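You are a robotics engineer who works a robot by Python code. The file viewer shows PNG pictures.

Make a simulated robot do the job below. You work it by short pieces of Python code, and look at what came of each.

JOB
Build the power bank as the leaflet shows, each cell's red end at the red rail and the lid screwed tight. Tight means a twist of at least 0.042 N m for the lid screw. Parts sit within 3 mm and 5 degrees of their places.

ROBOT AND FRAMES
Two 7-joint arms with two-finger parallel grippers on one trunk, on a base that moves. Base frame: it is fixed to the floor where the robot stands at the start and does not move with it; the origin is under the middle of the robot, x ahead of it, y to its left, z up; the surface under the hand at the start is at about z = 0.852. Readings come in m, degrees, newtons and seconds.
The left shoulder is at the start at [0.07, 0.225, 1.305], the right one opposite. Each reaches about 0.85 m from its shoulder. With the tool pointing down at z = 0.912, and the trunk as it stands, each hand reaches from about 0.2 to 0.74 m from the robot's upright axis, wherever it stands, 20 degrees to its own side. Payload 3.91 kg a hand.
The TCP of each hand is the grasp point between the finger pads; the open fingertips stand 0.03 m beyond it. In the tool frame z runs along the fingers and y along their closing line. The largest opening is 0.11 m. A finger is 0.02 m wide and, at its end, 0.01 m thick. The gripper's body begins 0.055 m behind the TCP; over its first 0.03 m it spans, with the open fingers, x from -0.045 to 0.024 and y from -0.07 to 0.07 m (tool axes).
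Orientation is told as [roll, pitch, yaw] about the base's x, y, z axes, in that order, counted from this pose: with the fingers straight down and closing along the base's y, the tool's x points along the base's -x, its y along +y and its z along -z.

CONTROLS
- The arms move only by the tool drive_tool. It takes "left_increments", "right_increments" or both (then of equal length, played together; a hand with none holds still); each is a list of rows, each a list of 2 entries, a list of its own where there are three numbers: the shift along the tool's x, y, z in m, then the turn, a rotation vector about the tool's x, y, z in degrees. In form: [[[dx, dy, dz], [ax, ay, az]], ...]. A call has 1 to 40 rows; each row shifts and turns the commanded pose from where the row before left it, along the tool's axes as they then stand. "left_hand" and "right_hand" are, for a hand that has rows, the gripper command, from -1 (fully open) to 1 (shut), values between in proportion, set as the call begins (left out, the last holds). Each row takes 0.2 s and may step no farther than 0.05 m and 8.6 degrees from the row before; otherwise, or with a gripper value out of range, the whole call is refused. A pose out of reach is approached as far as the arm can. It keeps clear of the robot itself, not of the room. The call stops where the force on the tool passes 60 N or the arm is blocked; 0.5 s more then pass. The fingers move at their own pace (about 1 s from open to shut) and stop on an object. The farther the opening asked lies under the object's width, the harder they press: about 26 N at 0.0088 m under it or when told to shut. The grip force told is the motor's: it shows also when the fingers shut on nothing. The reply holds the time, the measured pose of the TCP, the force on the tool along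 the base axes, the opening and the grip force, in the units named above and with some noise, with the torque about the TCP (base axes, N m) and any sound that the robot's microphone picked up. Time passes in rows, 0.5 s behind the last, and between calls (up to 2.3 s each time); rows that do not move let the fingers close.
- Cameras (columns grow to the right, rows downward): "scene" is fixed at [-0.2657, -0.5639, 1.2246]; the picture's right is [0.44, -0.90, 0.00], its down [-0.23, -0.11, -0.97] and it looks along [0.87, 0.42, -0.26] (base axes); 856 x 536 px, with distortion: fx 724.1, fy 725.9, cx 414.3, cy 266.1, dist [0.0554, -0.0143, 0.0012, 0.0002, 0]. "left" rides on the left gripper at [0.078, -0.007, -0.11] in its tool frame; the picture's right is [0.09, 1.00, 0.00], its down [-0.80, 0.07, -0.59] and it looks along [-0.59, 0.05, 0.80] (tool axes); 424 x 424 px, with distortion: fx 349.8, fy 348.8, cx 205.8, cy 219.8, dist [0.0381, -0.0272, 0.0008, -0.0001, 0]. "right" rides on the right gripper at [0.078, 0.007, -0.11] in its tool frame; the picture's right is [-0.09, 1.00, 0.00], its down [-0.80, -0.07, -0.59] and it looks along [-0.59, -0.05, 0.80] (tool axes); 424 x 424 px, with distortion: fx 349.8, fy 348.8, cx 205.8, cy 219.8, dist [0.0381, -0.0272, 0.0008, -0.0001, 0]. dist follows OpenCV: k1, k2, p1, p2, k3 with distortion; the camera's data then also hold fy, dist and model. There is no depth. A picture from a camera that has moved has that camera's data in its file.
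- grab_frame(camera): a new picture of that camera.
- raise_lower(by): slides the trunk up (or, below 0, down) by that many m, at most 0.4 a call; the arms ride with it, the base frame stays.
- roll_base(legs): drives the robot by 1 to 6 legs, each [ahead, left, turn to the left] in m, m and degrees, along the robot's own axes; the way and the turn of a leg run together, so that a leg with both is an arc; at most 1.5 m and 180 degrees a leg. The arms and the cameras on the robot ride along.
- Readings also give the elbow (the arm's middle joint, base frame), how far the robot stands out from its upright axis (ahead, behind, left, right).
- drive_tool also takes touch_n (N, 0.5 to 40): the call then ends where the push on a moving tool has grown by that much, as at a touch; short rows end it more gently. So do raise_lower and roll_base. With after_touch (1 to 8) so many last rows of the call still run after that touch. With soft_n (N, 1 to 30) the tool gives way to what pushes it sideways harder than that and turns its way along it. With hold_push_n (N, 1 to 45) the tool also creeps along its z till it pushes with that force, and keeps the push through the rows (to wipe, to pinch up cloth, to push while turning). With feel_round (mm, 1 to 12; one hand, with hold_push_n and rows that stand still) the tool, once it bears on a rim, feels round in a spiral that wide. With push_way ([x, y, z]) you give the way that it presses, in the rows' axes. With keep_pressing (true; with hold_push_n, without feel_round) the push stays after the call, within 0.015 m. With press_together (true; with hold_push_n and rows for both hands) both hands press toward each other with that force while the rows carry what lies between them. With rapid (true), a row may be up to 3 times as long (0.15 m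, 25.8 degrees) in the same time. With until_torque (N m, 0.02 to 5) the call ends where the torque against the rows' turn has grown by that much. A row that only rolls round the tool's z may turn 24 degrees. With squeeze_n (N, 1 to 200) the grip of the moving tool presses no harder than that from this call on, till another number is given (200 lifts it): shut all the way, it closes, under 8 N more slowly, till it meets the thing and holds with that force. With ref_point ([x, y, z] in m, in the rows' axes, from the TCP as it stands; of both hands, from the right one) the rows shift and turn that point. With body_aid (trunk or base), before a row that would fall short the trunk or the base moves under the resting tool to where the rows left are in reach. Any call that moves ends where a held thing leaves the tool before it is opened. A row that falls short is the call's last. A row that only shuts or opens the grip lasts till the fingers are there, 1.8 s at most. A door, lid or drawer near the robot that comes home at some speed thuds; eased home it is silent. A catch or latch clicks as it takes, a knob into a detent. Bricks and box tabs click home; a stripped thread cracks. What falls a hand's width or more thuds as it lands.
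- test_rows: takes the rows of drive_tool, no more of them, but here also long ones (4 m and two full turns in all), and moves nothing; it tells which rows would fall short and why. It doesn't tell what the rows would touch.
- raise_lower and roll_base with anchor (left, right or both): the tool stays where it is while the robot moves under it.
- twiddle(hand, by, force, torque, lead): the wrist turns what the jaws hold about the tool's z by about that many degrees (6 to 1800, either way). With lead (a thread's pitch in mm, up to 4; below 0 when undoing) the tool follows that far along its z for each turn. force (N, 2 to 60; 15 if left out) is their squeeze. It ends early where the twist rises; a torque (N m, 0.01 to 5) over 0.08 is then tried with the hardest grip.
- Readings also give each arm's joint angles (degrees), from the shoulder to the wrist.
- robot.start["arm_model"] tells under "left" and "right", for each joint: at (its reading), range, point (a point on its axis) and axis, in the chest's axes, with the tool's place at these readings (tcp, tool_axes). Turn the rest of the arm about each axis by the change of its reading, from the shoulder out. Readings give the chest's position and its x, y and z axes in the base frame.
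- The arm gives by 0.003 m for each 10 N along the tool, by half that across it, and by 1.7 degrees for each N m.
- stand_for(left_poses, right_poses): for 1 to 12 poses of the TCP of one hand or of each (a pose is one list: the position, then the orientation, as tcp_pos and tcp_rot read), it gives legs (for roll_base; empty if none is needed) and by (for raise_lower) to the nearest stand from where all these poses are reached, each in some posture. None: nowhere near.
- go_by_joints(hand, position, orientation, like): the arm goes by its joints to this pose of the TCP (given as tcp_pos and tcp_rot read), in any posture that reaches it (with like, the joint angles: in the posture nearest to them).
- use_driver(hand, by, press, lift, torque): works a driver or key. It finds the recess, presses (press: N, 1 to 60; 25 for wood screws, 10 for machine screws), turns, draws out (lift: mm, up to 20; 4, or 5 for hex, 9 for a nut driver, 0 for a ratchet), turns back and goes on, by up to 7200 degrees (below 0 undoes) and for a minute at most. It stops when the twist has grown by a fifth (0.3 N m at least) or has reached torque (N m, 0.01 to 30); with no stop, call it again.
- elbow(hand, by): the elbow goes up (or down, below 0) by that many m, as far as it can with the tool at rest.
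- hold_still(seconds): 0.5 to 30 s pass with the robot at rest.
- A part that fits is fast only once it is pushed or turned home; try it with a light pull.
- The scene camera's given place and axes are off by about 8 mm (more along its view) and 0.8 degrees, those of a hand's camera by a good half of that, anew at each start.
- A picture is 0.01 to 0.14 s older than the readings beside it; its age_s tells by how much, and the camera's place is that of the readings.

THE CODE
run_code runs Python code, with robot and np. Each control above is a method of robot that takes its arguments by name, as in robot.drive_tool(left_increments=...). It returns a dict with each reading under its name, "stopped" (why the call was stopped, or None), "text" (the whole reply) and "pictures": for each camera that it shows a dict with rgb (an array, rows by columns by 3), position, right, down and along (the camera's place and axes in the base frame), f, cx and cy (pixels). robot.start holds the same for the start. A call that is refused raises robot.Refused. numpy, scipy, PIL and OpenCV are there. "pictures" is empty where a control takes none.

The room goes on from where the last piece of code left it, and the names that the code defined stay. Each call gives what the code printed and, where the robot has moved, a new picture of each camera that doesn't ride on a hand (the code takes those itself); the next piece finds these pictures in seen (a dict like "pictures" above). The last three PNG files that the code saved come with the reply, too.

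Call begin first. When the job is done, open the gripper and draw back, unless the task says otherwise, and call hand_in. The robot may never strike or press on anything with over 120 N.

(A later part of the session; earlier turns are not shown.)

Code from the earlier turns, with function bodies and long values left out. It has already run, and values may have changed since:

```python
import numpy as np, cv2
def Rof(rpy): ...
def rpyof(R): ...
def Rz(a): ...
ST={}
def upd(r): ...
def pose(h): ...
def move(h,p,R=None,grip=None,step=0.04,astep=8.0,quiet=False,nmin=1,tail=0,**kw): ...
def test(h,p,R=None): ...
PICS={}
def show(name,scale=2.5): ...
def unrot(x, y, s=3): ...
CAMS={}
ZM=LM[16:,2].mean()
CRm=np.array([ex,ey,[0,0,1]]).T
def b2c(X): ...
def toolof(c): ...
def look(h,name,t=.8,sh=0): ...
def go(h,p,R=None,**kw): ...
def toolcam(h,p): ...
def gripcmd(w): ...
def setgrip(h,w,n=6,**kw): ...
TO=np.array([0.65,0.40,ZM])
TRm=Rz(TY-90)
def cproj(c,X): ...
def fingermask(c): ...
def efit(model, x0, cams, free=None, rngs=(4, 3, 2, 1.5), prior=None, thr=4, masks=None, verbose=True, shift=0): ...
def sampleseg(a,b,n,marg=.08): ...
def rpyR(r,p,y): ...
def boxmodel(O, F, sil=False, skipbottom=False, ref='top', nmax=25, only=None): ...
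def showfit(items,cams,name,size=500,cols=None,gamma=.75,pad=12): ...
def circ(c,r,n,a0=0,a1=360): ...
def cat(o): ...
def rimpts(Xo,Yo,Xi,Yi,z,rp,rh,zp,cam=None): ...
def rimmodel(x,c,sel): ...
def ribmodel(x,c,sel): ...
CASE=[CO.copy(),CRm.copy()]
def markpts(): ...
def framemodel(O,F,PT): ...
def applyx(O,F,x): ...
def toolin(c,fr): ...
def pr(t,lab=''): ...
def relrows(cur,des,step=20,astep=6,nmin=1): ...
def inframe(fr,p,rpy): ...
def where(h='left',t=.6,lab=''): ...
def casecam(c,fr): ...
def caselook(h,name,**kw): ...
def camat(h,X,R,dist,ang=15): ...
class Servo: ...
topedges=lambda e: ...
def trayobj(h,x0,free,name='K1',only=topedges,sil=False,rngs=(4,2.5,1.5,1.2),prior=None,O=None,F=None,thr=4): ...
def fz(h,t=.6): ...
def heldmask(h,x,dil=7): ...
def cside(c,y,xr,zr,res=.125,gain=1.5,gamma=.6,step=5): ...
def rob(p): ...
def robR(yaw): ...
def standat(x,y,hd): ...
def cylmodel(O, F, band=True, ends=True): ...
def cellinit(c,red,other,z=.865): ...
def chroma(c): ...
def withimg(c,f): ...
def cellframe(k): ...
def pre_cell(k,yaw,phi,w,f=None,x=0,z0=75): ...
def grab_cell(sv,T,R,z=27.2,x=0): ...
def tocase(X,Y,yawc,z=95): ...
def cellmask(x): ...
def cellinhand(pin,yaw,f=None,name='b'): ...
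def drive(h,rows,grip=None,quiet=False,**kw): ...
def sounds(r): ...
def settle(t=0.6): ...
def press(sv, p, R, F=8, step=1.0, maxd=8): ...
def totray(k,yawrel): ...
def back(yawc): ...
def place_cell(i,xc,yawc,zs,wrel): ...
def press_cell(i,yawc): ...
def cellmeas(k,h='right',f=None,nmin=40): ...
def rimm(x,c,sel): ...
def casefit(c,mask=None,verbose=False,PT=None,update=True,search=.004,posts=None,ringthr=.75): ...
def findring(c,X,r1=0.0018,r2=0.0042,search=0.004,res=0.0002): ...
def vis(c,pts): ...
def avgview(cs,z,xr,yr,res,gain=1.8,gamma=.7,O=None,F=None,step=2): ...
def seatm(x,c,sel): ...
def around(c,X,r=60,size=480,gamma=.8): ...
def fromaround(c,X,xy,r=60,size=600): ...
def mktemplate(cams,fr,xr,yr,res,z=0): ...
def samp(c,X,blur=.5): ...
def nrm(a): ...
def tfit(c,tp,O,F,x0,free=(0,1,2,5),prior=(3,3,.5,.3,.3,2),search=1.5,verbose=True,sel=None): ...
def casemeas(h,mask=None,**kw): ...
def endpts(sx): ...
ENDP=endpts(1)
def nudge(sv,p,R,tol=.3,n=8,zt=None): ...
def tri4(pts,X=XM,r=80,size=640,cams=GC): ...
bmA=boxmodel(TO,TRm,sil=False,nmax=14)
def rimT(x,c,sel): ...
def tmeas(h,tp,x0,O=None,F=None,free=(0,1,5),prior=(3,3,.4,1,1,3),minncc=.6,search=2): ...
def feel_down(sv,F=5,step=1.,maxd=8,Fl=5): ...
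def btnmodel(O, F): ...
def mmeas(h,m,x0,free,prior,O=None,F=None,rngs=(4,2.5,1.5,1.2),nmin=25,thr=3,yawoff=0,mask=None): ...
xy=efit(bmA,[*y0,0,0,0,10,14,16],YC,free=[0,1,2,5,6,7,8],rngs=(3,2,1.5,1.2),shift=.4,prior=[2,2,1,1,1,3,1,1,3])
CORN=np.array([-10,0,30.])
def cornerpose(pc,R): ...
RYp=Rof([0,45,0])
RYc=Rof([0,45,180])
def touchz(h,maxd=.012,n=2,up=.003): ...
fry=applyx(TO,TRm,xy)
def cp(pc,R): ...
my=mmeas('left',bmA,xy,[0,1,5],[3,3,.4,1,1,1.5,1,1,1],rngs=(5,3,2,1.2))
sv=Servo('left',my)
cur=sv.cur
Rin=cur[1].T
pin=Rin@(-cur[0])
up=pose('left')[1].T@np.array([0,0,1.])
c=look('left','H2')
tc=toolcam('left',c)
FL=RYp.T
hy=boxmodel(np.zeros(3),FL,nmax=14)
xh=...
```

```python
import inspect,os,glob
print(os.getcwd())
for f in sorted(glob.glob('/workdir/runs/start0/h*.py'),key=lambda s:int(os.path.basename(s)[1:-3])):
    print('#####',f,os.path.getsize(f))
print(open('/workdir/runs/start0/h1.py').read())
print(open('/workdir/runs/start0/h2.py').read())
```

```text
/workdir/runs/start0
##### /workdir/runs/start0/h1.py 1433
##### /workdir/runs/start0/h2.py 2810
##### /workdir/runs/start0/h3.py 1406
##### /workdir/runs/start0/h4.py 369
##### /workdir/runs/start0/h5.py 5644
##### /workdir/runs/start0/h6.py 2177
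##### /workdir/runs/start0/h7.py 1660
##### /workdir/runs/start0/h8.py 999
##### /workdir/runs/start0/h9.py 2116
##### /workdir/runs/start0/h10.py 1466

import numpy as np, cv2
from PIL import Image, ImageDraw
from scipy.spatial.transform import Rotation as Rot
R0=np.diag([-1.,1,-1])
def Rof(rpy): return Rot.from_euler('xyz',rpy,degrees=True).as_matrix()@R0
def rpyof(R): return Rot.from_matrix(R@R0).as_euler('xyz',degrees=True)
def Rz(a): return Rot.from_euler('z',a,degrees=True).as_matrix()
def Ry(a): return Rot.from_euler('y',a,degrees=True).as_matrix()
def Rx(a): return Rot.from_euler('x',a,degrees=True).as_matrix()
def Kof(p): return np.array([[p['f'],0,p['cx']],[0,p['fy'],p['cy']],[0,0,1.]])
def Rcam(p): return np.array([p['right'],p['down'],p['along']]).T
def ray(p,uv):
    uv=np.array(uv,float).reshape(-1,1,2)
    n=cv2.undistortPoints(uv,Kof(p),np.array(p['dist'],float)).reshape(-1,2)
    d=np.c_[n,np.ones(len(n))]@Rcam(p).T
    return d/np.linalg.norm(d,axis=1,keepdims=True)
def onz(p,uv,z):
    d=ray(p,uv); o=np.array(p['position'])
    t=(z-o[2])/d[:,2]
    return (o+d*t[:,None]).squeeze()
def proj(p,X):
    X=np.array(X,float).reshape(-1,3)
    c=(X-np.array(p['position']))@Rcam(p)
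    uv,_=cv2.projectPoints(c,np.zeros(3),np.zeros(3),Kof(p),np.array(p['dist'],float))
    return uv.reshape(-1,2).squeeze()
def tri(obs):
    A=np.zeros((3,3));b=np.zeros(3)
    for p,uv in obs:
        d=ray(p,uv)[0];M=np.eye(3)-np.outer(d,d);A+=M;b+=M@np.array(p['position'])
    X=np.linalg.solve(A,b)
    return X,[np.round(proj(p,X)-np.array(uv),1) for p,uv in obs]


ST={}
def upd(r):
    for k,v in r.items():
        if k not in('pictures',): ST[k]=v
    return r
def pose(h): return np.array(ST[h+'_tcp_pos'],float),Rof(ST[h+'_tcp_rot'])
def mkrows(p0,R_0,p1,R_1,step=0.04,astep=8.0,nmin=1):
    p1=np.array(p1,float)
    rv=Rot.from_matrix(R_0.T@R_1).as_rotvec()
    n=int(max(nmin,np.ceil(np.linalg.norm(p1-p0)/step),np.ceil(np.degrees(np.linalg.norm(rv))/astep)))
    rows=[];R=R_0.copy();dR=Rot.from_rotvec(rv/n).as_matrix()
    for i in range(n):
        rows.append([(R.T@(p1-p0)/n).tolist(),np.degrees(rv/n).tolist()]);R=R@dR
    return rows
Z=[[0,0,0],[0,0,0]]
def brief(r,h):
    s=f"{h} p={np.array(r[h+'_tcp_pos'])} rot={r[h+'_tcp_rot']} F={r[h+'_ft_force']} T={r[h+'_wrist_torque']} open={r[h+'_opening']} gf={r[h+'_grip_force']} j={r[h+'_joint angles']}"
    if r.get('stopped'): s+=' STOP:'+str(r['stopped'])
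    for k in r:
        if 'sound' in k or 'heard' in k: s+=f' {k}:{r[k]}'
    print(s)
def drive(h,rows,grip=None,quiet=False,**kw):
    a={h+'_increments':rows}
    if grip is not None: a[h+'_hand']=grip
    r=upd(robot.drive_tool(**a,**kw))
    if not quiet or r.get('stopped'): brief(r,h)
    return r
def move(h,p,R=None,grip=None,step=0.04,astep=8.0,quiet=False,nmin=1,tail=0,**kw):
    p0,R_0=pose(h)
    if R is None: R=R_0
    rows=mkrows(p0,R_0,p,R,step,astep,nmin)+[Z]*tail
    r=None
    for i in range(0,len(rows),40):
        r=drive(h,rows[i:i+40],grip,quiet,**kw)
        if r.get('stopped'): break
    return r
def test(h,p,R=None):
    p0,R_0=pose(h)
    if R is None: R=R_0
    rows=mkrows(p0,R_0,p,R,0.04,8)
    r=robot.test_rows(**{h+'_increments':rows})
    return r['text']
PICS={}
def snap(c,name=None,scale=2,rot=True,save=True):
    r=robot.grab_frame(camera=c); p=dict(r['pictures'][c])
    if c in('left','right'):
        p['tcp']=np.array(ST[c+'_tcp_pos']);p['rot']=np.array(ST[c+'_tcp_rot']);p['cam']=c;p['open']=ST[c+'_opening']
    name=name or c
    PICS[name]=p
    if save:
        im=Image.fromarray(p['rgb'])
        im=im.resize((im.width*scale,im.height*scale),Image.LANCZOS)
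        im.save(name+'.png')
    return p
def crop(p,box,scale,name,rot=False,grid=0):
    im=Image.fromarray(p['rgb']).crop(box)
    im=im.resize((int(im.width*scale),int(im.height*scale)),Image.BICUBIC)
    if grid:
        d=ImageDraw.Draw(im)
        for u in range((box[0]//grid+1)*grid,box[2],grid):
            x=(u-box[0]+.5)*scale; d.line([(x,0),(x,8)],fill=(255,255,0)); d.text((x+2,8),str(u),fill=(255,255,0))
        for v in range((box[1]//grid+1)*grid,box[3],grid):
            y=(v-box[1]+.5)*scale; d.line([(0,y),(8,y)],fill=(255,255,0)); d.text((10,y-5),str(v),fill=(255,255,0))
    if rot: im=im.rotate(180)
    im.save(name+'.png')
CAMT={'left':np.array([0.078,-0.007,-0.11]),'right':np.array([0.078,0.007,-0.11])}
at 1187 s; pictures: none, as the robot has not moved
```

```python
import types
o=[]
for k_,v_ in list(globals().items()):
    if isinstance(v_,types.FunctionType):
        s_=str(inspect.signature(v_))
        o.append(k_+s_[:130].replace('\n',' '))
print('; '.join(o))
print(list(PICS.keys()))
print(xh,CORN,ENDP)
```

```text
,  22.38  ],
       [ 88.1481, -27.6214,  22.38  ],
       [ 87.0628, -28.0526,  22.38  ],
       [ 86.1061, -28.7225,  22.38  ],
       [ 85.3297, -29.5949,  22.38  ],
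       [ 84.7754, -30.6229,  22.38  ],
       [ 84.4731, -31.751 ,  22.38  ],
       [ 84.4391, -32.9184,  22.38  ],
       [ 84.6753, -34.0622,  22.38  ],
       [ 85.1689, -35.1206,  22.38  ],
       [-80.    , -38.03  ,  22.38  ],
       [-73.0435, -38.03  ,  22.38  ],
       [-66.087 , -38.03  ,  22.38  ],
       [-59.1304, -38.03  ,  22.38  ],
       [-52.1739, -38.03  ,  22.38  ],
       [-45.2174, -38.03  ,  22.38  ],
       [-38.2609, -38.03  ,  22.38  ],
       [-31.3043, -38.03  ,  22.38  ],
       [-24.3478, -38.03  ,  22.38  ],
       [-17.3913, -38.03  ,  22.38  ],
       [-10.4348, -38.03  ,  22.38  ],
       [ -3.4783, -38.03  ,  22.38  ],
       [  3.4783, -38.03  ,  22.38  ],
       [ 10.4348, -38.03  ,  22.38  ],
       [ 17.3913, -38.03  ,  22.38  ],
       [ 24.3478, -38.03  ,  22.38  ],
       [ 31.3043, -38.03  ,  22.38  ],
       [ 38.2609, -38.03  ,  22.38  ],
       [ 45.2174, -38.03  ,  22.38  ],
       [ 52.1739, -38.03  ,  22.38  ],
       [ 59.1304, -38.03  ,  22.38  ],
       [ 66.087 , -38.03  ,  22.38  ],
       [ 73.0435, -38.03  ,  22.38  ],
       [ 80.    , -38.03  ,  22.38  ],
       [-88.    , -41.    ,  22.38  ],
       [-80.3478, -41.    ,  22.38  ],
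       [-72.6957, -41.    ,  22.38  ],
       [-65.0435, -41.    ,  22.38  ],
       [-57.3913, -41.    ,  22.38  ],
       [-49.7391, -41.    ,  22.38  ],
       [-42.087 , -41.    ,  22.38  ],
       [-34.4348, -41.    ,  22.38  ],
       [-26.7826, -41.    ,  22.38  ],
       [-19.1304, -41.    ,  22.38  ],
       [-11.4783, -41.    ,  22.38  ],
       [ -3.8261, -41.    ,  22.38  ],
       [  3.8261, -41.    ,  22.38  ],
       [ 11.4783, -41.    ,  22.38  ],
       [ 19.1304, -41.    ,  22.38  ],
       [ 26.7826, -41.    ,  22.38  ],
       [ 34.4348, -41.    ,  22.38  ],
       [ 42.087 , -41.    ,  22.38  ],
       [ 49.7391, -41.    ,  22.38  ],
       [ 57.3913, -41.    ,  22.38  ],
       [ 65.0435, -41.    ,  22.38  ],
       [ 72.6957, -41.    ,  22.38  ],
       [ 80.3478, -41.    ,  22.38  ],
       [ 88.    , -41.    ,  22.38  ]]), array([[ 0.    ,  1.    ,  0.    ],
       [ 0.    ,  1.    ,  0.    ],
       [ 0.    ,  1.    ,  0.    ],
       [ 0.    ,  1.    ,  0.    ],
       [ 0.    ,  1.    ,  0.    ],
       [ 0.    ,  1.    ,  0.    ],
       [ 0.    ,  1.    ,  0.    ],
       [ 0.    ,  1.    ,  0.    ],
       [ 0.    ,  1.    ,  0.    ],
       [ 0.    ,  1.    ,  0.    ],
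       [ 0.    ,  1.    ,  0.    ],
       [ 0.    ,  1.    ,  0.    ],
       [-0.    ,  1.    ,  0.    ],
       [-0.4339,  0.901 ,  0.    ],
       [-0.7818,  0.6235,  0.    ],
       [-0.9749,  0.2225,  0.    ],
       [-0.9749, -0.2225,  0.    ],
       [-0.7818, -0.6235,  0.    ],
       [-0.4339, -0.901 ,  0.    ],
       [-0.    , -1.    ,  0.    ],
       [ 0.4339, -0.901 ,  0.    ],
       [ 0.7818, -0.6235,  0.    ],
       [ 0.9749, -0.2225,  0.    ],
       [ 0.9749,  0.2225,  0.    ],
       [ 0.7818,  0.6235,  0.    ],
       [ 0.4339,  0.901 ,  0.    ],
       [-0.4226, -0.9063, -0.    ],
       [-0.2022, -0.9793, -0.    ],
       [ 0.0291, -0.9996, -0.    ],
       [ 0.2588, -0.9659, -0.    ],
       [ 0.4746, -0.8802, -0.    ],
       [ 0.6648, -0.747 , -0.    ],
       [ 0.8192, -0.5736, -0.    ],
       [ 0.9293, -0.3692, -0.    ],
       [ 0.9894, -0.1449, -0.    ],
       [ 0.9962,  0.0872, -0.    ],
       [ 0.9492,  0.3145, -0.    ],
       [ 0.8511,  0.525 , -0.    ],
       [ 1.    ,  0.    ,  0.    ],
       [ 1.    ,  0.    ,  0.    ],
       [ 1.    ,  0.    ,  0.    ],
       [ 1.    ,  0.    ,  0.    ],
       [ 1.    ,  0.    ,  0.    ],
       [ 1.    ,  0.    ,  0.    ],
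       [ 1.    ,  0.    ,  0.    ],
       [ 1.    ,  0.    ,  0.    ],
       [ 1.    ,  0.    ,  0.    ],
       [ 1.    ,  0.    ,  0.    ],
       [ 1.    ,  0.    ,  0.    ],
       [ 1.    ,  0.    ,  0.    ],
       [ 1.    ,  0.    ,  0.    ],
       [ 1.    ,  0.    ,  0.    ],
       [ 1.    ,  0.    ,  0.    ],
       [ 1.    ,  0.    ,  0.    ],
       [ 1.    ,  0.    ,  0.    ],
       [ 1.    ,  0.    ,  0.    ],
       [ 1.    ,  0.    ,  0.    ],
       [ 1.    ,  0.    ,  0.    ],
       [ 1.    ,  0.    ,  0.    ],
       [ 1.    ,  0.    ,  0.    ],
       [ 1.    ,  0.    ,  0.    ],
       [ 1.    ,  0.    ,  0.    ],
       [ 1.    ,  0.    ,  0.    ],
       [ 1.    ,  0.    ,  0.    ],
       [ 1.    ,  0.    ,  0.    ],
       [ 1.    ,  0.    ,  0.    ],
       [ 1.    ,  0.    ,  0.    ],
       [ 1.    ,  0.    ,  0.    ],
       [ 1.    ,  0.    ,  0.    ],
       [ 1.    ,  0.    ,  0.    ],
       [ 1.    ,  0.    ,  0.    ],
       [ 1.    ,  0.    ,  0.    ],
       [ 1.    ,  0.    ,  0.    ],
       [ 1.    ,  0.    ,  0.    ],
       [ 1.    ,  0.    ,  0.    ],
       [ 1.    ,  0.    ,  0.    ],
       [ 1.    ,  0.    ,  0.    ],
       [ 1.    ,  0.    ,  0.    ],
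       [ 1.    ,  0.    ,  0.    ],
       [ 1.    ,  0.    ,  0.    ],
       [ 1.    ,  0.    ,  0.    ],
       [ 1.    ,  0.    ,  0.    ],
       [ 1.    ,  0.    ,  0.    ],
       [ 1.    ,  0.    ,  0.    ],
       [ 1.    ,  0.    ,  0.    ],
       [ 1.    ,  0.    ,  0.    ],
       [-0.    ,  1.    ,  0.    ],
       [-0.4339,  0.901 ,  0.    ],
       [-0.7818,  0.6235,  0.    ],
       [-0.9749,  0.2225,  0.    ],
       [-0.9749, -0.2225,  0.    ],
       [-0.7818, -0.6235,  0.    ],
       [-0.4339, -0.901 ,  0.    ],
       [-0.    , -1.    ,  0.    ],
       [ 0.4339, -0.901 ,  0.    ],
       [ 0.7818, -0.6235,  0.    ],
       [ 0.9749, -0.2225,  0.    ],
       [ 0.9749,  0.2225,  0.    ],
       [ 0.7818,  0.6235,  0.    ],
       [ 0.4339,  0.901 ,  0.    ],
       [-0.9063,  0.4226,  0.    ],
       [-0.9793,  0.2022,  0.    ],
       [-0.9996, -0.0291,  0.    ],
       [-0.9659, -0.2588,  0.    ],
       [-0.8802, -0.4746,  0.    ],
       [-0.747 , -0.6648,  0.    ],
       [-0.5736, -0.8192,  0.    ],
       [-0.3692, -0.9293,  0.    ],
       [-0.1449, -0.9894,  0.    ],
       [ 0.0872, -0.9962,  0.    ],
       [ 0.3145, -0.9492,  0.    ],
       [ 0.525 , -0.8511,  0.    ],
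       [ 1.    ,  0.    ,  0.    ],
       [ 1.    ,  0.    ,  0.    ],
       [ 1.    ,  0.    ,  0.    ],
       [ 1.    ,  0.    ,  0.    ],
       [ 1.    ,  0.    ,  0.    ],
       [ 1.    ,  0.    ,  0.    ],
       [ 1.    ,  0.    ,  0.    ],
       [ 1.    ,  0.    ,  0.    ],
       [ 1.    ,  0.    ,  0.    ],
       [ 1.    ,  0.    ,  0.    ],
       [ 1.    ,  0.    ,  0.    ],
       [ 1.    ,  0.    ,  0.    ],
       [ 1.    ,  0.    ,  0.    ],
       [ 1.    ,  0.    ,  0.    ],
       [ 1.    ,  0.    ,  0.    ],
       [ 1.    ,  0.    ,  0.    ],
       [ 1.    ,  0.    ,  0.    ],
       [ 1.    ,  0.    ,  0.    ],
       [ 1.    ,  0.    ,  0.    ],
       [ 1.    ,  0.    ,  0.    ],
       [ 1.    ,  0.    ,  0.    ],
       [ 1.    ,  0.    ,  0.    ],
       [ 1.    ,  0.    ,  0.    ],
       [ 1.    ,  0.    ,  0.    ],
       [ 1.    ,  0.    ,  0.    ],
       [ 1.    ,  0.    ,  0.    ],
       [ 1.    ,  0.    ,  0.    ],
       [ 1.    ,  0.    ,  0.    ],
       [ 1.    ,  0.    ,  0.    ],
       [ 1.    ,  0.    ,  0.    ],
       [ 1.    ,  0.    ,  0.    ],
       [ 1.    ,  0.    ,  0.    ],
       [ 1.    ,  0.    ,  0.    ],
       [ 1.    ,  0.    ,  0.    ],
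       [ 1.    ,  0.    ,  0.    ],
       [ 1.    ,  0.    ,  0.    ],
       [ 1.    ,  0.    ,  0.    ],
       [ 1.    ,  0.    ,  0.    ],
       [ 1.    ,  0.    ,  0.    ],
       [ 1.    ,  0.    ,  0.    ],
       [ 1.    ,  0.    ,  0.    ],
       [ 1.    ,  0.    ,  0.    ],
       [ 1.    ,  0.    ,  0.    ],
       [ 1.    ,  0.    ,  0.    ],
       [ 1.    ,  0.    ,  0.    ],
       [ 1.    ,  0.    ,  0.    ],
       [ 1.    ,  0.    ,  0.    ],
       [ 1.    ,  0.    ,  0.    ]]))
at 1187 s; pictures: none, as the robot has not moved
```

```python
print('; '.join(s_[:110] for s_ in o))
print(list(PICS.keys()))
print(xh,CORN)
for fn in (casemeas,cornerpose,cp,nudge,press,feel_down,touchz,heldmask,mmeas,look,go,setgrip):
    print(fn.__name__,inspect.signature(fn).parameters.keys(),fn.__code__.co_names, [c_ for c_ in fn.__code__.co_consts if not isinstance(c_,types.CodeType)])
```

```text
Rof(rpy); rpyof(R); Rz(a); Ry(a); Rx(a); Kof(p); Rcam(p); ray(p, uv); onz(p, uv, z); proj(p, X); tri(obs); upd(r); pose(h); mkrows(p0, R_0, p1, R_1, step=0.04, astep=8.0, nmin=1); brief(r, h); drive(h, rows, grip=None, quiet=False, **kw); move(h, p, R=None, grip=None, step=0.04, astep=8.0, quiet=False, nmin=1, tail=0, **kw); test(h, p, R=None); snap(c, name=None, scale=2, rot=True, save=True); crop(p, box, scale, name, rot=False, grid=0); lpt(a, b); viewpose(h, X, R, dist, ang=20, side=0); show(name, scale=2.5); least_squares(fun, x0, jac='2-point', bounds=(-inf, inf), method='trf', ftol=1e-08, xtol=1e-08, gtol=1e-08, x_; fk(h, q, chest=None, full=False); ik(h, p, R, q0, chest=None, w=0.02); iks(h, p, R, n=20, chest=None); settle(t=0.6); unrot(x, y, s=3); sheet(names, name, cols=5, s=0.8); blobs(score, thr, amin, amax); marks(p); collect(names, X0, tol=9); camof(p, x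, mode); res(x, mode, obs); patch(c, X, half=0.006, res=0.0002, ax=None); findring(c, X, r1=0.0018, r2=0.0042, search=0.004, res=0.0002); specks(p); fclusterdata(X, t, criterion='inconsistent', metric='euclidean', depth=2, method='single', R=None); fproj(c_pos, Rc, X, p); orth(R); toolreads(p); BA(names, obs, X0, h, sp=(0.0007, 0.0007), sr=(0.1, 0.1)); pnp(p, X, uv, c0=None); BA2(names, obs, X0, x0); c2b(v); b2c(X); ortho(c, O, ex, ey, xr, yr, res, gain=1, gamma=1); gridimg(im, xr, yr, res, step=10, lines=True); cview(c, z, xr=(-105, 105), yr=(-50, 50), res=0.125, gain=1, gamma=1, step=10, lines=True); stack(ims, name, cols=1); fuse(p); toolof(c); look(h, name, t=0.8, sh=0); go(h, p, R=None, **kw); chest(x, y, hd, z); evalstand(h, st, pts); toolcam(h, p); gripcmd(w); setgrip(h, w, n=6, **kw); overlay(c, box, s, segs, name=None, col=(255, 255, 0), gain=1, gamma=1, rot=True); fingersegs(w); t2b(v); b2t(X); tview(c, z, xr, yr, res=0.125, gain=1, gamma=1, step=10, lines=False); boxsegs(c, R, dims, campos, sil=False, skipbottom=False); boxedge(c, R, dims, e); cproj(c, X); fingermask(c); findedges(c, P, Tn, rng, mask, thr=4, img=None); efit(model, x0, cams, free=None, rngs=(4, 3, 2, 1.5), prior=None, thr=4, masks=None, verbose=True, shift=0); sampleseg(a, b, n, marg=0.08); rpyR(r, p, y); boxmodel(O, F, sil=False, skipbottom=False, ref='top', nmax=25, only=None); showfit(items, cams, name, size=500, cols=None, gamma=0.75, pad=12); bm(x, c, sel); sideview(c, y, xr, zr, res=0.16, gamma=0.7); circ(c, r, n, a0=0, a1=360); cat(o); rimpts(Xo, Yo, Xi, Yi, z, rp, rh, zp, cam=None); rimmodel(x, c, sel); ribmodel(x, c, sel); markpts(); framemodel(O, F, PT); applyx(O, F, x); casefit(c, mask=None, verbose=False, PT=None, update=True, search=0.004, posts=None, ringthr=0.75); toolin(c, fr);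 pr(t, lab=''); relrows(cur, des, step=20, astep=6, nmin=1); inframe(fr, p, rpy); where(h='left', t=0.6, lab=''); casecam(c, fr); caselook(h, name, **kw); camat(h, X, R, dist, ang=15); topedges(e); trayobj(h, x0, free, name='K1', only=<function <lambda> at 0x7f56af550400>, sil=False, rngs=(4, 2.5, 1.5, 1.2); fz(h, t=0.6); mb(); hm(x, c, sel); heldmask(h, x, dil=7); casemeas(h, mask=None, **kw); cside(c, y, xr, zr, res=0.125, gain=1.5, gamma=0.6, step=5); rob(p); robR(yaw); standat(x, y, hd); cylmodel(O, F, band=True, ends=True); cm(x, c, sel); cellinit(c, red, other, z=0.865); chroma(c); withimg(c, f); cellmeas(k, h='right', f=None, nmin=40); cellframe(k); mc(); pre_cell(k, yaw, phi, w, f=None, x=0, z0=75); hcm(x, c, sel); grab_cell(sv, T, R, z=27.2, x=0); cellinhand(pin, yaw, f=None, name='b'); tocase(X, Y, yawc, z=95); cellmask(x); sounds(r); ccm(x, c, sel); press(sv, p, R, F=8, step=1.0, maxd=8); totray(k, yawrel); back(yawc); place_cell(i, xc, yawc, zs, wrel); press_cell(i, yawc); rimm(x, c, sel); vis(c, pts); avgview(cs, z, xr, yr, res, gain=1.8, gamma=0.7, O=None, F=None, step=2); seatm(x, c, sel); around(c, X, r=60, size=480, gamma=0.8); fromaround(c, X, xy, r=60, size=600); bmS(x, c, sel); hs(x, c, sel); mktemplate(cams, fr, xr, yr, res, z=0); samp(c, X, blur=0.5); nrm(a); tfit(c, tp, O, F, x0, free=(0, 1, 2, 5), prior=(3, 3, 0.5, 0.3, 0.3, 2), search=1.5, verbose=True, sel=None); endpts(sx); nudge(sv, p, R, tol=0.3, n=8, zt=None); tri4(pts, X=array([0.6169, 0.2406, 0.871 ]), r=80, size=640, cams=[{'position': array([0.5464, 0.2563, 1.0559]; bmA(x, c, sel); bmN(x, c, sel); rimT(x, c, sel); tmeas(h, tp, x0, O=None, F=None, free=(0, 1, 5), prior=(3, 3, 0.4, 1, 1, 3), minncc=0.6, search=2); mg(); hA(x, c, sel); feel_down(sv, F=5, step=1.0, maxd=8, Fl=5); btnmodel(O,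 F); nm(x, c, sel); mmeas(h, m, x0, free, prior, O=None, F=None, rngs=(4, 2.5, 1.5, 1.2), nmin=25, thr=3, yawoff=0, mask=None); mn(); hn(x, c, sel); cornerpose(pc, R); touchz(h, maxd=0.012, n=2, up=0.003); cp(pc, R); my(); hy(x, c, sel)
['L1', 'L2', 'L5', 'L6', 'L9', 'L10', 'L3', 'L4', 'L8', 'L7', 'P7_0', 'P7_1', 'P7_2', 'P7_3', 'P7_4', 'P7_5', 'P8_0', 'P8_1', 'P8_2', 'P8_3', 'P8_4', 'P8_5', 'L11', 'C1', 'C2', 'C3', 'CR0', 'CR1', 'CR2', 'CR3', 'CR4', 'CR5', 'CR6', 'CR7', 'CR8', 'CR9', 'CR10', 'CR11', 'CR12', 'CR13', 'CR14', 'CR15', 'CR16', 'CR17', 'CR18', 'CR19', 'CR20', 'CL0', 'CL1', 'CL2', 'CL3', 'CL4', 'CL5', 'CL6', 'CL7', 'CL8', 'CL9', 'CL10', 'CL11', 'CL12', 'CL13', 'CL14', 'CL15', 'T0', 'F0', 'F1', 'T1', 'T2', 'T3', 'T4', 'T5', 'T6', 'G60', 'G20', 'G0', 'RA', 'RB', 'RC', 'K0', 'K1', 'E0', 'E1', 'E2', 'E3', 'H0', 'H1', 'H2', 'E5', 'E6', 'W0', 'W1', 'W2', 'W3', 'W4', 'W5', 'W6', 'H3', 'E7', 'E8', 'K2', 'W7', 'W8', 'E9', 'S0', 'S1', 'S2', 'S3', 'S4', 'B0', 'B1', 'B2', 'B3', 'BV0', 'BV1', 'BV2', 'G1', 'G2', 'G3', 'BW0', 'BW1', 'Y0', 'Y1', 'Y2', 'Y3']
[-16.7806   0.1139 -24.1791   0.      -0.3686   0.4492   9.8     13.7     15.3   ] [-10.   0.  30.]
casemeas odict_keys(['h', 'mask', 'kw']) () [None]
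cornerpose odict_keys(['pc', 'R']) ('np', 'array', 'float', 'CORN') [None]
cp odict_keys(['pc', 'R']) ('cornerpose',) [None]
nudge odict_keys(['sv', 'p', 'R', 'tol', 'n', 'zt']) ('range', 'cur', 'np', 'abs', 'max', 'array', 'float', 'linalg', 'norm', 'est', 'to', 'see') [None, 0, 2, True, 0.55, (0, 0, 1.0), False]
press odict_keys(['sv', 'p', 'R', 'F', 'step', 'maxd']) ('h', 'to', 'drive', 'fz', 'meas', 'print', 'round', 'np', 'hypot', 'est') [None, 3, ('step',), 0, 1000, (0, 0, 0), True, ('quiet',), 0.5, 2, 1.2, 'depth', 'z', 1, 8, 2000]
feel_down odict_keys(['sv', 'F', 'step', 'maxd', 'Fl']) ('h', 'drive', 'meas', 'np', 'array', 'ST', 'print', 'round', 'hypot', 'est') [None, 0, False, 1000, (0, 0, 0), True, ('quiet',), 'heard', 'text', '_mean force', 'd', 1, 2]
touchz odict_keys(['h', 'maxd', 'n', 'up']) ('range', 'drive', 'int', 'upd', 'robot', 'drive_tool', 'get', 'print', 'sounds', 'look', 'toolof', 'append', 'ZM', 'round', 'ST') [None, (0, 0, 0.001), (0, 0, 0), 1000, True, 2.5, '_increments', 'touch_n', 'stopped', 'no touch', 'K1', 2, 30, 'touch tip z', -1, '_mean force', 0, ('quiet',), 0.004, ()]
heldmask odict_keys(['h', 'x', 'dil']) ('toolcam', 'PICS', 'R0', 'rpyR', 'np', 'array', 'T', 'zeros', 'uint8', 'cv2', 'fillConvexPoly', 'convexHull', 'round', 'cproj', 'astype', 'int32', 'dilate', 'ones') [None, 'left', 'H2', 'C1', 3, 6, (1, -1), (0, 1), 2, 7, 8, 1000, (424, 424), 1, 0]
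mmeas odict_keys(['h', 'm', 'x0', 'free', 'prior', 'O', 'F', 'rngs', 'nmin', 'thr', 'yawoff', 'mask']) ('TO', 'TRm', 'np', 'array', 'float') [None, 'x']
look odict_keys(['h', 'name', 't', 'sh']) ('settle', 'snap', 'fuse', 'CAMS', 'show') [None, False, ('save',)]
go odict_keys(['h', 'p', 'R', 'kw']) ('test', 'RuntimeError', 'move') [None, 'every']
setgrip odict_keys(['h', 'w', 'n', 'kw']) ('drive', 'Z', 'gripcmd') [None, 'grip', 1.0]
at 1187 s; pictures: none, as the robot has not moved
```

```python
p,R=pose('left')
Ra=Rof([0,45,-106.4])
go('left',[p[0],p[1]-0.005,0.975],Ra,step=0.02)
pT,RT_=inframe(CASE,[71.1,0.1,110],[0,45,180])
print(pT,rpyof(RT_))
mid=np.array([0.62,0.20,0.99])
print(test('left',mid,Rof([0,45,-150])))
go('left',mid,Rof([0,45,-150]),step=0.025,astep=5)
print(test('left',[0.50,-0.08,0.985],Rof([0,45,-215])))
c=look('left','K1',sh=2)
```

```text
left p=[0.7508 0.47   0.9748] rot=[0.6, 45.1, -105.9] F=[0.2, -0.7, 0.1] T=[0.0, 0.01, -0.02] open=0.0131 gf=15.2 j=[67.7, 74.8, -112.0, 67.2, -61.1, -32.8, 20.6]
[ 0.4985 -0.1562  0.9623] [-0.     45.     98.2707]
every row is in reach
left p=[0.6213 0.202  0.9885] rot=[-0.5, 44.9, -150.3] F=[0.1, 0.6, 0.1] T=[0.0, 0.02, 0.02] open=0.0131 gf=15.2 j=[71.9, 60.3, -117.6, 111.1, -83.9, -61.9, 44.7]
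every row is in reach
at 1192 s; pictures: scene, K1.png
```

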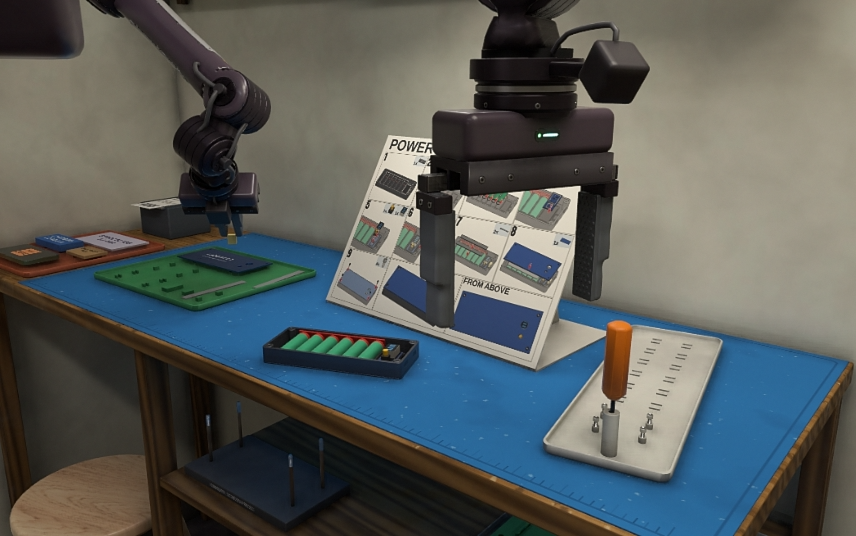

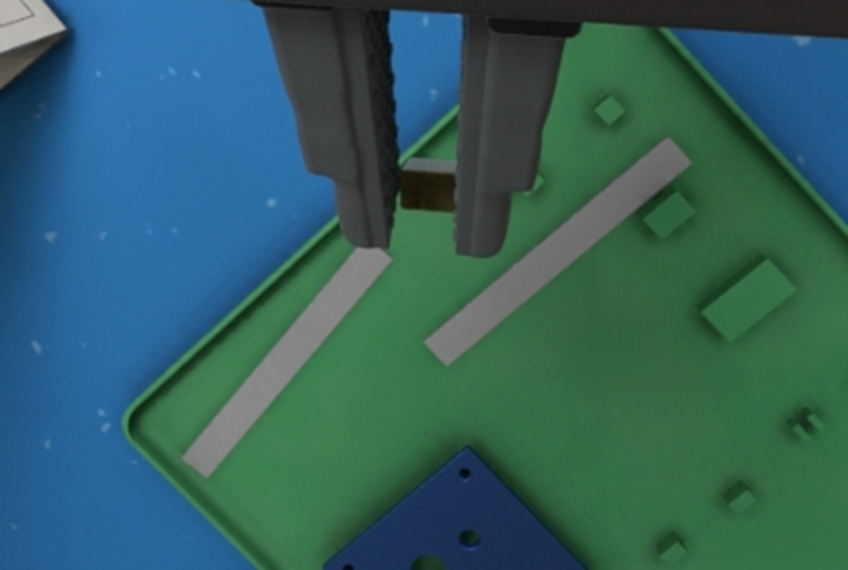

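```python
CAMS['ST0']=CAMS['K1'];PICS['ST0']=PICS['K1']
go('left',[0.52,-0.05,0.985],Rof([0,45,-215]),step=0.025,astep=5)
pT,RT_=inframe(CASE,[71.1,0.1,100],[0,45,180])
go('left',pT,RT_,step=0.025,astep=5)
c=look('left','K1',sh=2.5)
tc=toolcam('left',PICS['K1'])
print([k for k in tc if k not in('rgb','_b')])
```

```text
left p=[ 0.5179 -0.0515  0.9867] rot=[0.0, 45.2, 144.9] F=[-0.4, 0.4, 0.9] T=[-0.05, -0.01, -0.02] open=0.0131 gf=14.4 j=[90.2, 33.0, -146.4, 120.1, -11.2, -66.8, -34.5]
left p=[ 0.4991 -0.1546  0.9522] rot=[-0.2, 45.1, 98.1] F=[-0.5, 0.2, -0.8] T=[-0.01, -0.01, -0.02] open=0.0131 gf=14.9 j=[73.3, 40.4, -128.2, 102.1, 5.8, -22.9, -98.5]
['position', 'right', 'down', 'along', 'f', 'cx', 'cy', 'fy', 'dist', 'model', 'age_s', 'tcp', 'rot', 'cam', 'open']
at 1200 s; pictures: scene, K1.png
```

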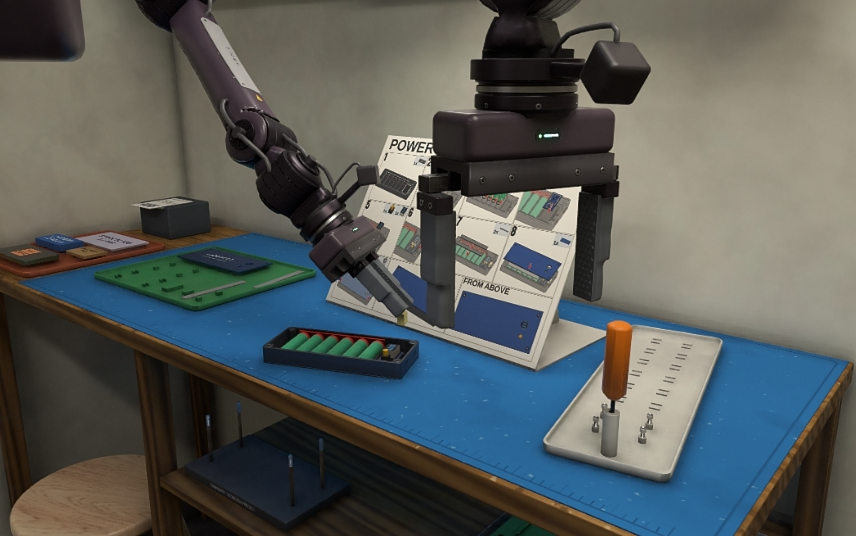

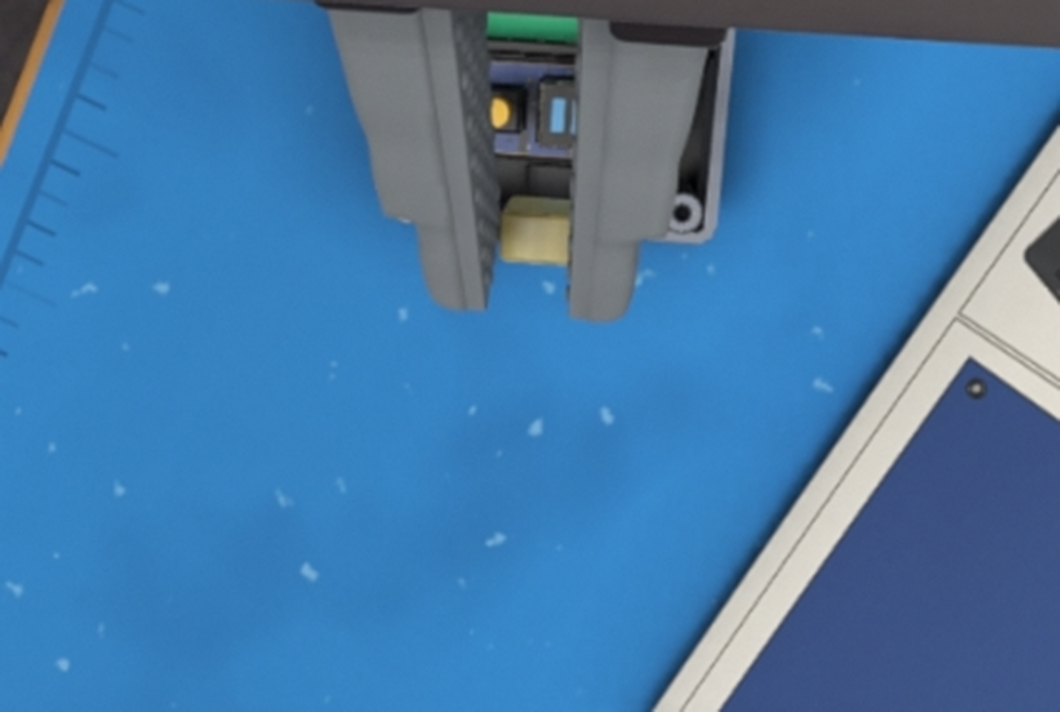

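```python
pT,RT_=inframe(CASE,[71.1,0.1,72],[0,45,180])
go('left',pT,RT_,step=0.015,astep=5,quiet=True)
c=look('left','K1',sh=2.5)
tc=toolcam('left',PICS['K1'])
xh_=efit(hy,xh,[tc],free=[0,1,4,5],rngs=(3,2,1.5,1.2),prior=[2,.5,1,1,3,3,1,1,1],masks=[fingermask(c)],thr=3)
showfit([(hy,xh_)],[tc],'a',size=700,pad=25)
def hullmask(tc,P,dil=7):
    m=np.zeros((424,424),np.uint8);cv2.fillConvexPoly(m,cv2.convexHull(np.round(cproj(tc,P)).astype(np.int32)),1)
    return cv2.dilate(m,np.ones((dil,dil)))>0
mk=hullmask(tc,hy(xh_,tc,None)[0])
fr=casefit(c,mask=mk,PT=ENDP,verbose=True,update=False)
pr(toolin(c,fr),'tool in case')
```

```text
efit [-16.58   0.11 -24.18   0.    -0.17  -0.06   9.8   13.7   15.3 ] n 22 med px 0.31
case [-3.59  1.65  0.3 ] [-0.   -0.   -0.18] n 9 med 0.08 rings [] [ 0.43  0.66  0.02 -0.   -0.    0.12]
tool in case [70.55  0.23 72.35] [ -0.23  45.16 179.62]
at 1201 s; pictures: scene, K1.png, a.png
```

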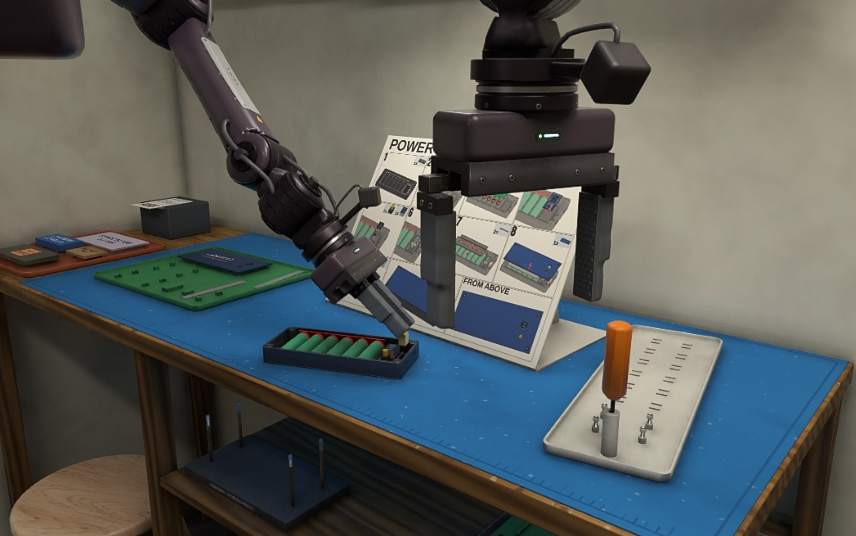

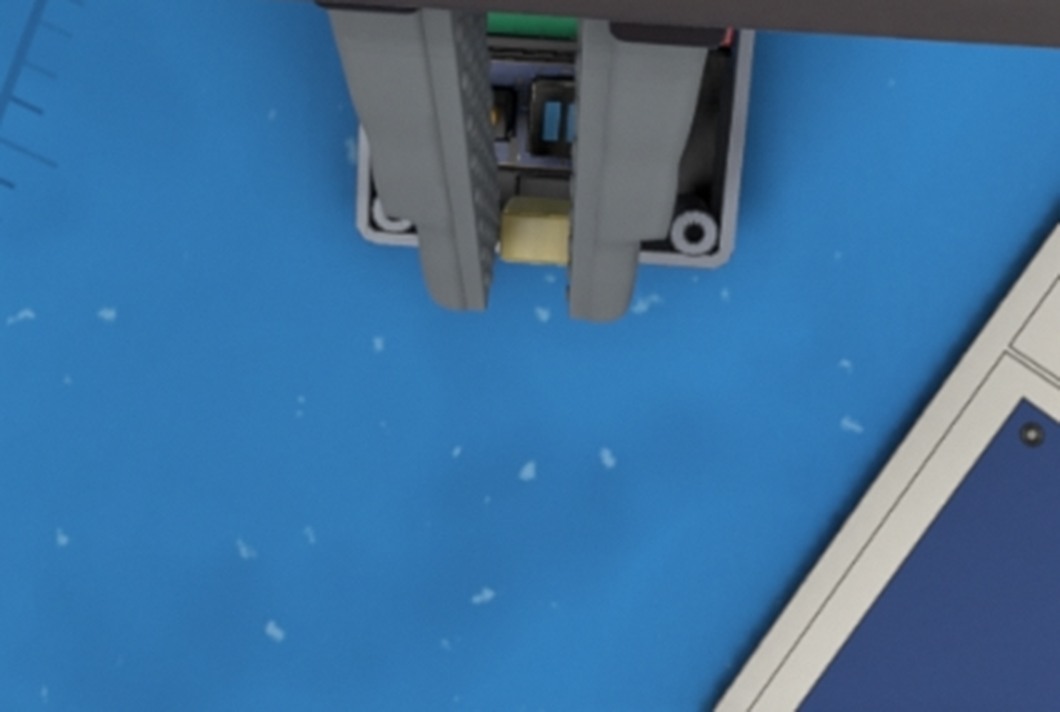

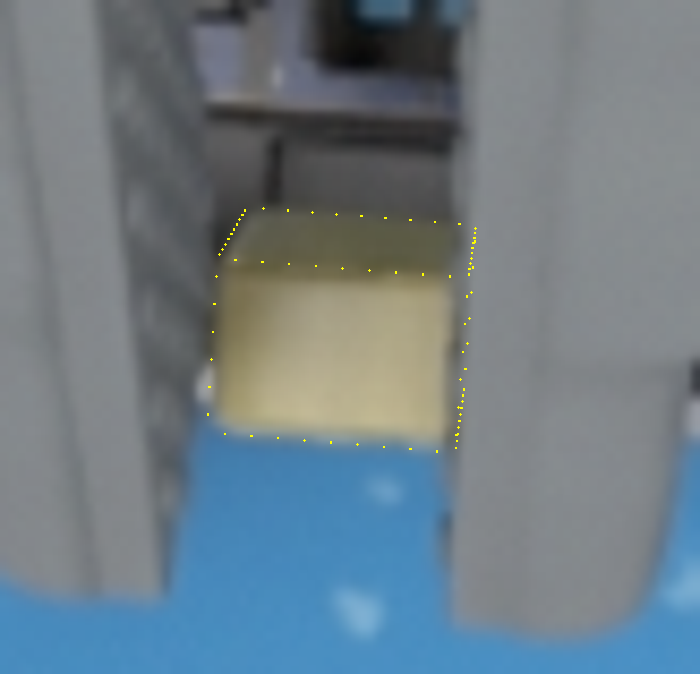

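```python
fingermask0=fingermask
FM=[None]
def fingermask(c):
    return FM[0] if FM[0] is not None and c['rgb'].shape[0]==424 else fingermask0(c)
def polymask(polys,s=2.5,dil=3):
    m=np.zeros((424,424),np.uint8)
    for P in polys: cv2.fillPoly(m,[np.round(np.array([unrot(x,y,s) for x,y in P])).astype(np.int32)],1)
    m=cv2.dilate(m,np.ones((dil,dil)));m[262:]=1;m[:2]=1;m[:,:2]=1;m[:,-2:]=1
    return m>0
print(unrot(0,0,2.5),unrot(1060,712,2.5))
FM[0]=polymask([[(325,0),(715,0),(705,55),(668,238),(640,241),(632,320),(430,312),(417,224),(380,217)]])
fr=casefit(c,PT=ENDP,verbose=True,update=False)
pr(toolin(c,fr),'tool in case')
im=c['rgb'].copy();im[FM[0]]//=2
cc_=dict(c);cc_['rgb']=im
showfit([(framemodel(*fr,(ENDP[0][ENDP[0][:,0]>50],ENDP[1][ENDP[0][:,0]>50])),np.zeros(6))],[cc_],'a',size=1200)
```

```text
(423.3, 284.3) (-0.6999999999999886, -0.5)
case [-3.28  1.76  0.07] [ 0.    0.   -0.26] n 34 med 0.17 rings [3] [ 0.16  0.05 -0.21  0.    0.    0.02]
tool in case [70.24  0.22 72.59] [ -0.23  45.16 179.71]
at 1201 s; pictures: a.png
```

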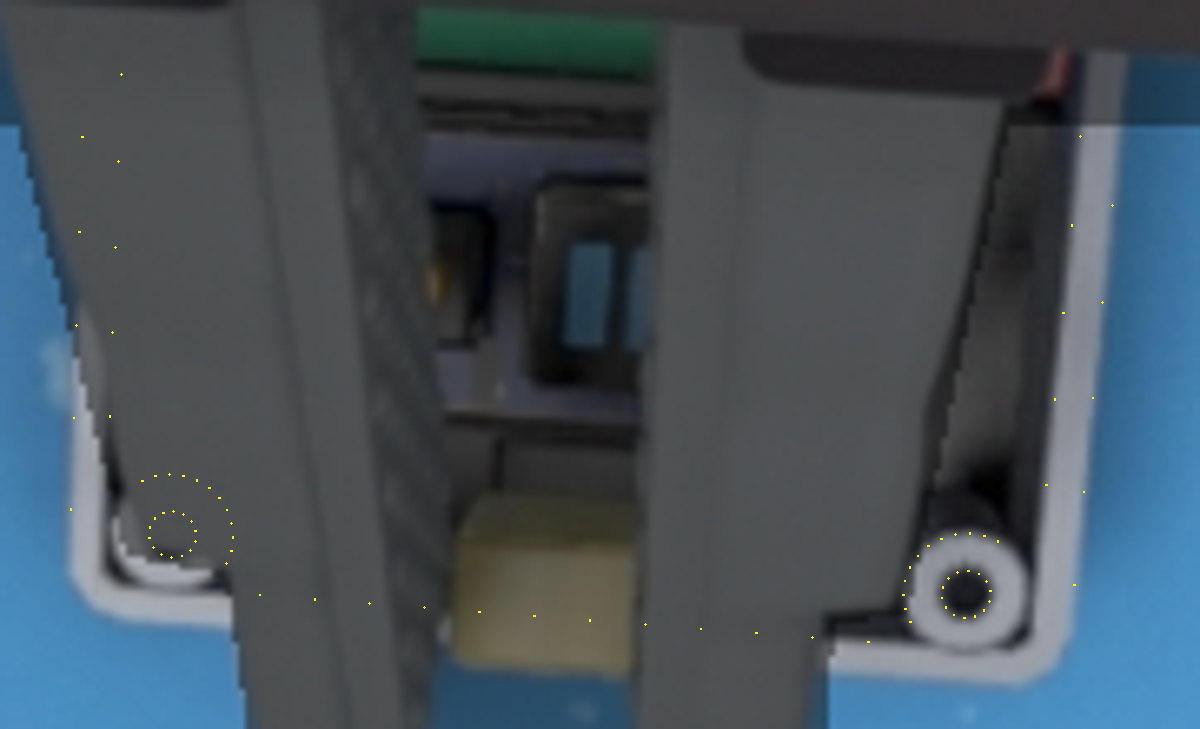

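```python
CASE[:]=[fr[0].copy(),Rz(np.degrees(np.arctan2(fr[1][1,0],fr[1][0,0])))]
sv=Servo('left',casemeas('left',None,PT=ENDP));sv.see()
RYc=Rof([0,45,180])
sv.to([71.2,0.1,65],RYc);sv.see();sv.see()
sv.to([71.2,0.1,58],RYc,step=3);sv.see();sv.see();print(fz('left'))
sv.to([71.2,0.1,52],RYc,step=3);sv.see();sv.see();print(fz('left'))
sv.to([71.2,0.1,47],RYc,step=3);sv.see();sv.see();print(fz('left'))
show('K1',3)
```

```text
case [-3.2  1.8 -0. ] -0.25 r 1 n 34 med 0.14 F [-0.04, 0.18, -0.25] Traceback (most recent call last):
  File "code126", line 2, in <module>
    sv=Servo('left',casemeas('left',None,PT=ENDP));sv.see()
                                                   ~~~~~~^^
  File "code96", line 8, in meas
    showfit([(framemodel(*fr,RIMP),np.zeros(6))],[c],'a',800);CASE[:]=old;raise RuntimeError('doubtful case fit')
                                                                          ^^^^^^^^^^^^^^^^^^^^^^^^^^^^^^^^^^^^^^^
RuntimeError: doubtful case fit
at 1202 s; pictures: scene, a.png
```

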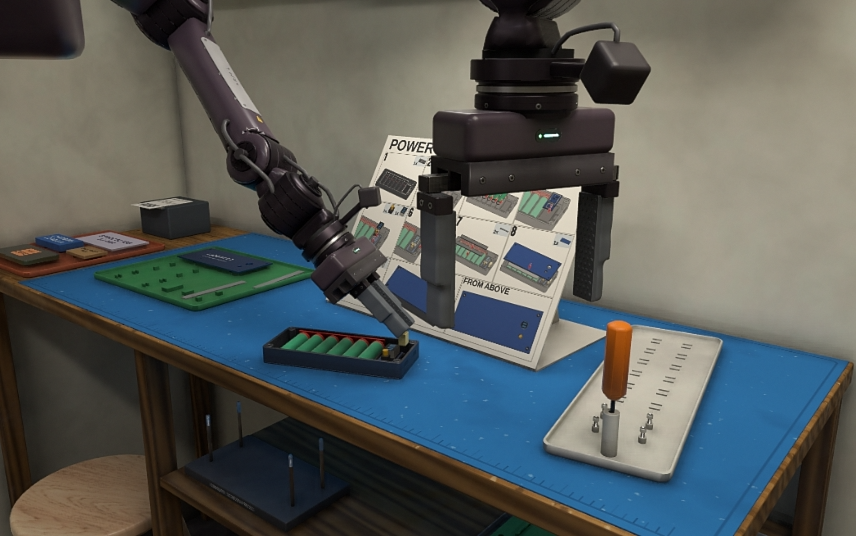

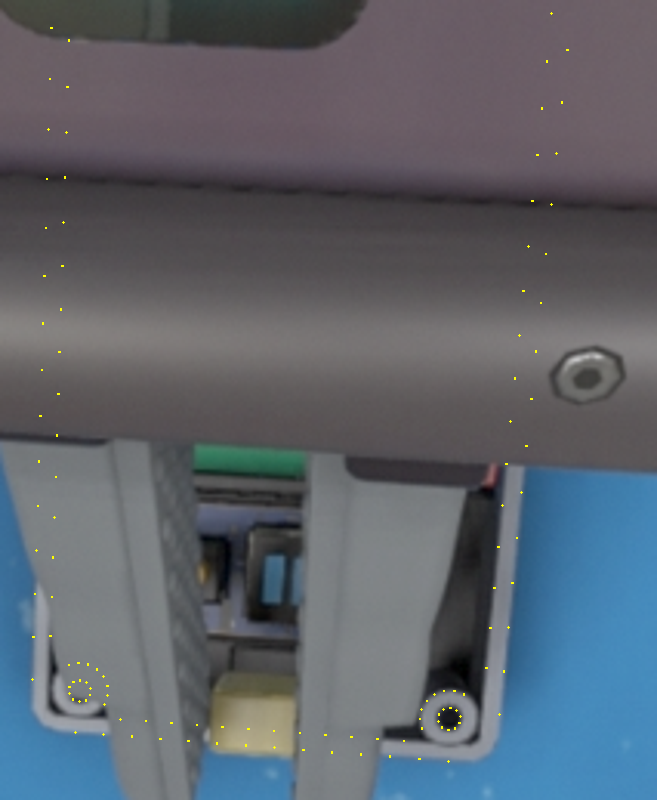

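```python
o=[]
for s in(1,-1):
    o+= [sampleseg([55,s*41,22.38],[92,s*41,22.38],16,0),sampleseg([55,s*38.03,22.38],[84,s*38.03,22.38],12,0)]
    o+= [circ([89.45,s*32.48,22.38],1.95,12)]
    o+= [circ([89.45,s*32.48,22.38],5.03,12,*((120,330) if s>0 else (30,240)))]
o+=[sampleseg([97.03,-36,22.38],[97.03,36,22.38],36,0),sampleseg([94,-27,22.38],[94,27,22.38],28,0)]
DENSE=cat(o)
def cmeas(h,PT,nmin=40,mask=None,**kw):
    def meas():
        c=look(h,'K1');old=[a.copy() for a in CASE]
        fr=casefit(c,mask=mask,PT=PT,**kw)
        print('  case',b2c(fr[0]).round(1),round(np.degrees(np.arctan2(*(CRm.T@fr[1])[[1,0],0])),2),'r',casefit.rings,'n',efit.n,'med',round(efit.med,2),'F',ST[h+'_mean force'],end=' ')
        meas.fr=fr;meas.c=c
        if efit.n<nmin or efit.med>.45: CASE[:]=old;raise RuntimeError('doubtful')
        return toolin(c,fr)
    return meas
sv=Servo('left',cmeas('left',DENSE));sv.see()
RYc=Rof([0,45,180])
for z in(65,58,52,47):
    sv.to([71.2,0.1,z],RYc,step=3);sv.see();sv.see()
    assert np.linalg.norm(ST['left_mean force'])<2
show('K1',3)
```

```text
case [-3.3  1.9 -0.1] -0.27 r 1 n 71 med 0.18 F [0.19, 0.17, 0.07] seen [70.29  0.14 72.8 ] [ -0.22  45.16 179.71] est [70.29  0.14 72.8 ] [ -0.22  45.16 179.71]
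  case [-4.1  1.4  0.1] -0.19 r 1 n 89 med 0.17 F [-0.23, -0.18, 0.05] seen [71.12  0.75 64.85] [   0.36   45.08 -179.97] est [71.16  0.42 64.92] [   0.18   45.04 -179.98]
  case [-4.1  1.4  0.1] -0.18 r 1 n 89 med 0.18 F [-0.1, -0.02, -0.2] seen [71.12  0.77 64.88] [   0.35   45.08 -179.98] est [71.14  0.54 64.91] [   0.24   45.06 -179.98]
  case [-4.4  0.7  0.8] -0.22 r 1 n 97 med 0.19 F [0.11, 0.5, -0.18] seen [71.   -0.82 59.05] [   0.31   45.02 -179.97] est [71.15 -0.13 58.26] [   0.08   45.   -179.99]
  case [-4.4  0.7  0.9] -0.22 r 1 n 97 med 0.2 F [-0.38, 0.02, -0.24] seen [71.01 -0.79 59.06] [   0.31   45.02 -179.97] est [71.12 -0.26 58.42] [   0.12   45.01 -179.99]
  case [-3.7  0.8  0.2] -0.17 r 1 n 113 med 0.25 F [-0.04, 0.21, -0.28] seen [70.91 -0.56 52.01] [   0.42   44.93 -179.4 ] est [71.14 -0.03 52.  ] [   0.08   44.99 -179.88]
  case [-3.7  0.8  0.2] -0.16 r 1 n 113 med 0.25 F [0.03, 0.22, -0.27] seen [70.9  -0.51 52.03] [   0.38   44.93 -179.42] est [71.09 -0.13 52.01] [   0.14   44.98 -179.79]
  case [-3.4  1.4  0.6] -0.25 r 1 n 118 med 0.26 F [0.42, -0.3, 2.62] seen [71.05 -0.65 48.36] [   0.28   45.09 -179.46] est [71.17 -0.05 47.27] [   0.06   45.02 -179.89]
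  case [-3.4  1.5  0.5] -0.26 r 1 n 118 med 0.26 F [0.46, 0.04, 2.13] seen [71.04 -0.65 48.36] [   0.28   45.09 -179.45] est [71.14 -0.17 47.49] [   0.1    45.03 -179.8 ]
Traceback (most recent call last):
  File "code127", line 21, in <module>
    assert np.linalg.norm(ST['left_mean force'])<2
           ^^^^^^^^^^^^^^^^^^^^^^^^^^^^^^^^^^^^^^^
AssertionError
at 1212 s; pictures: scene
```

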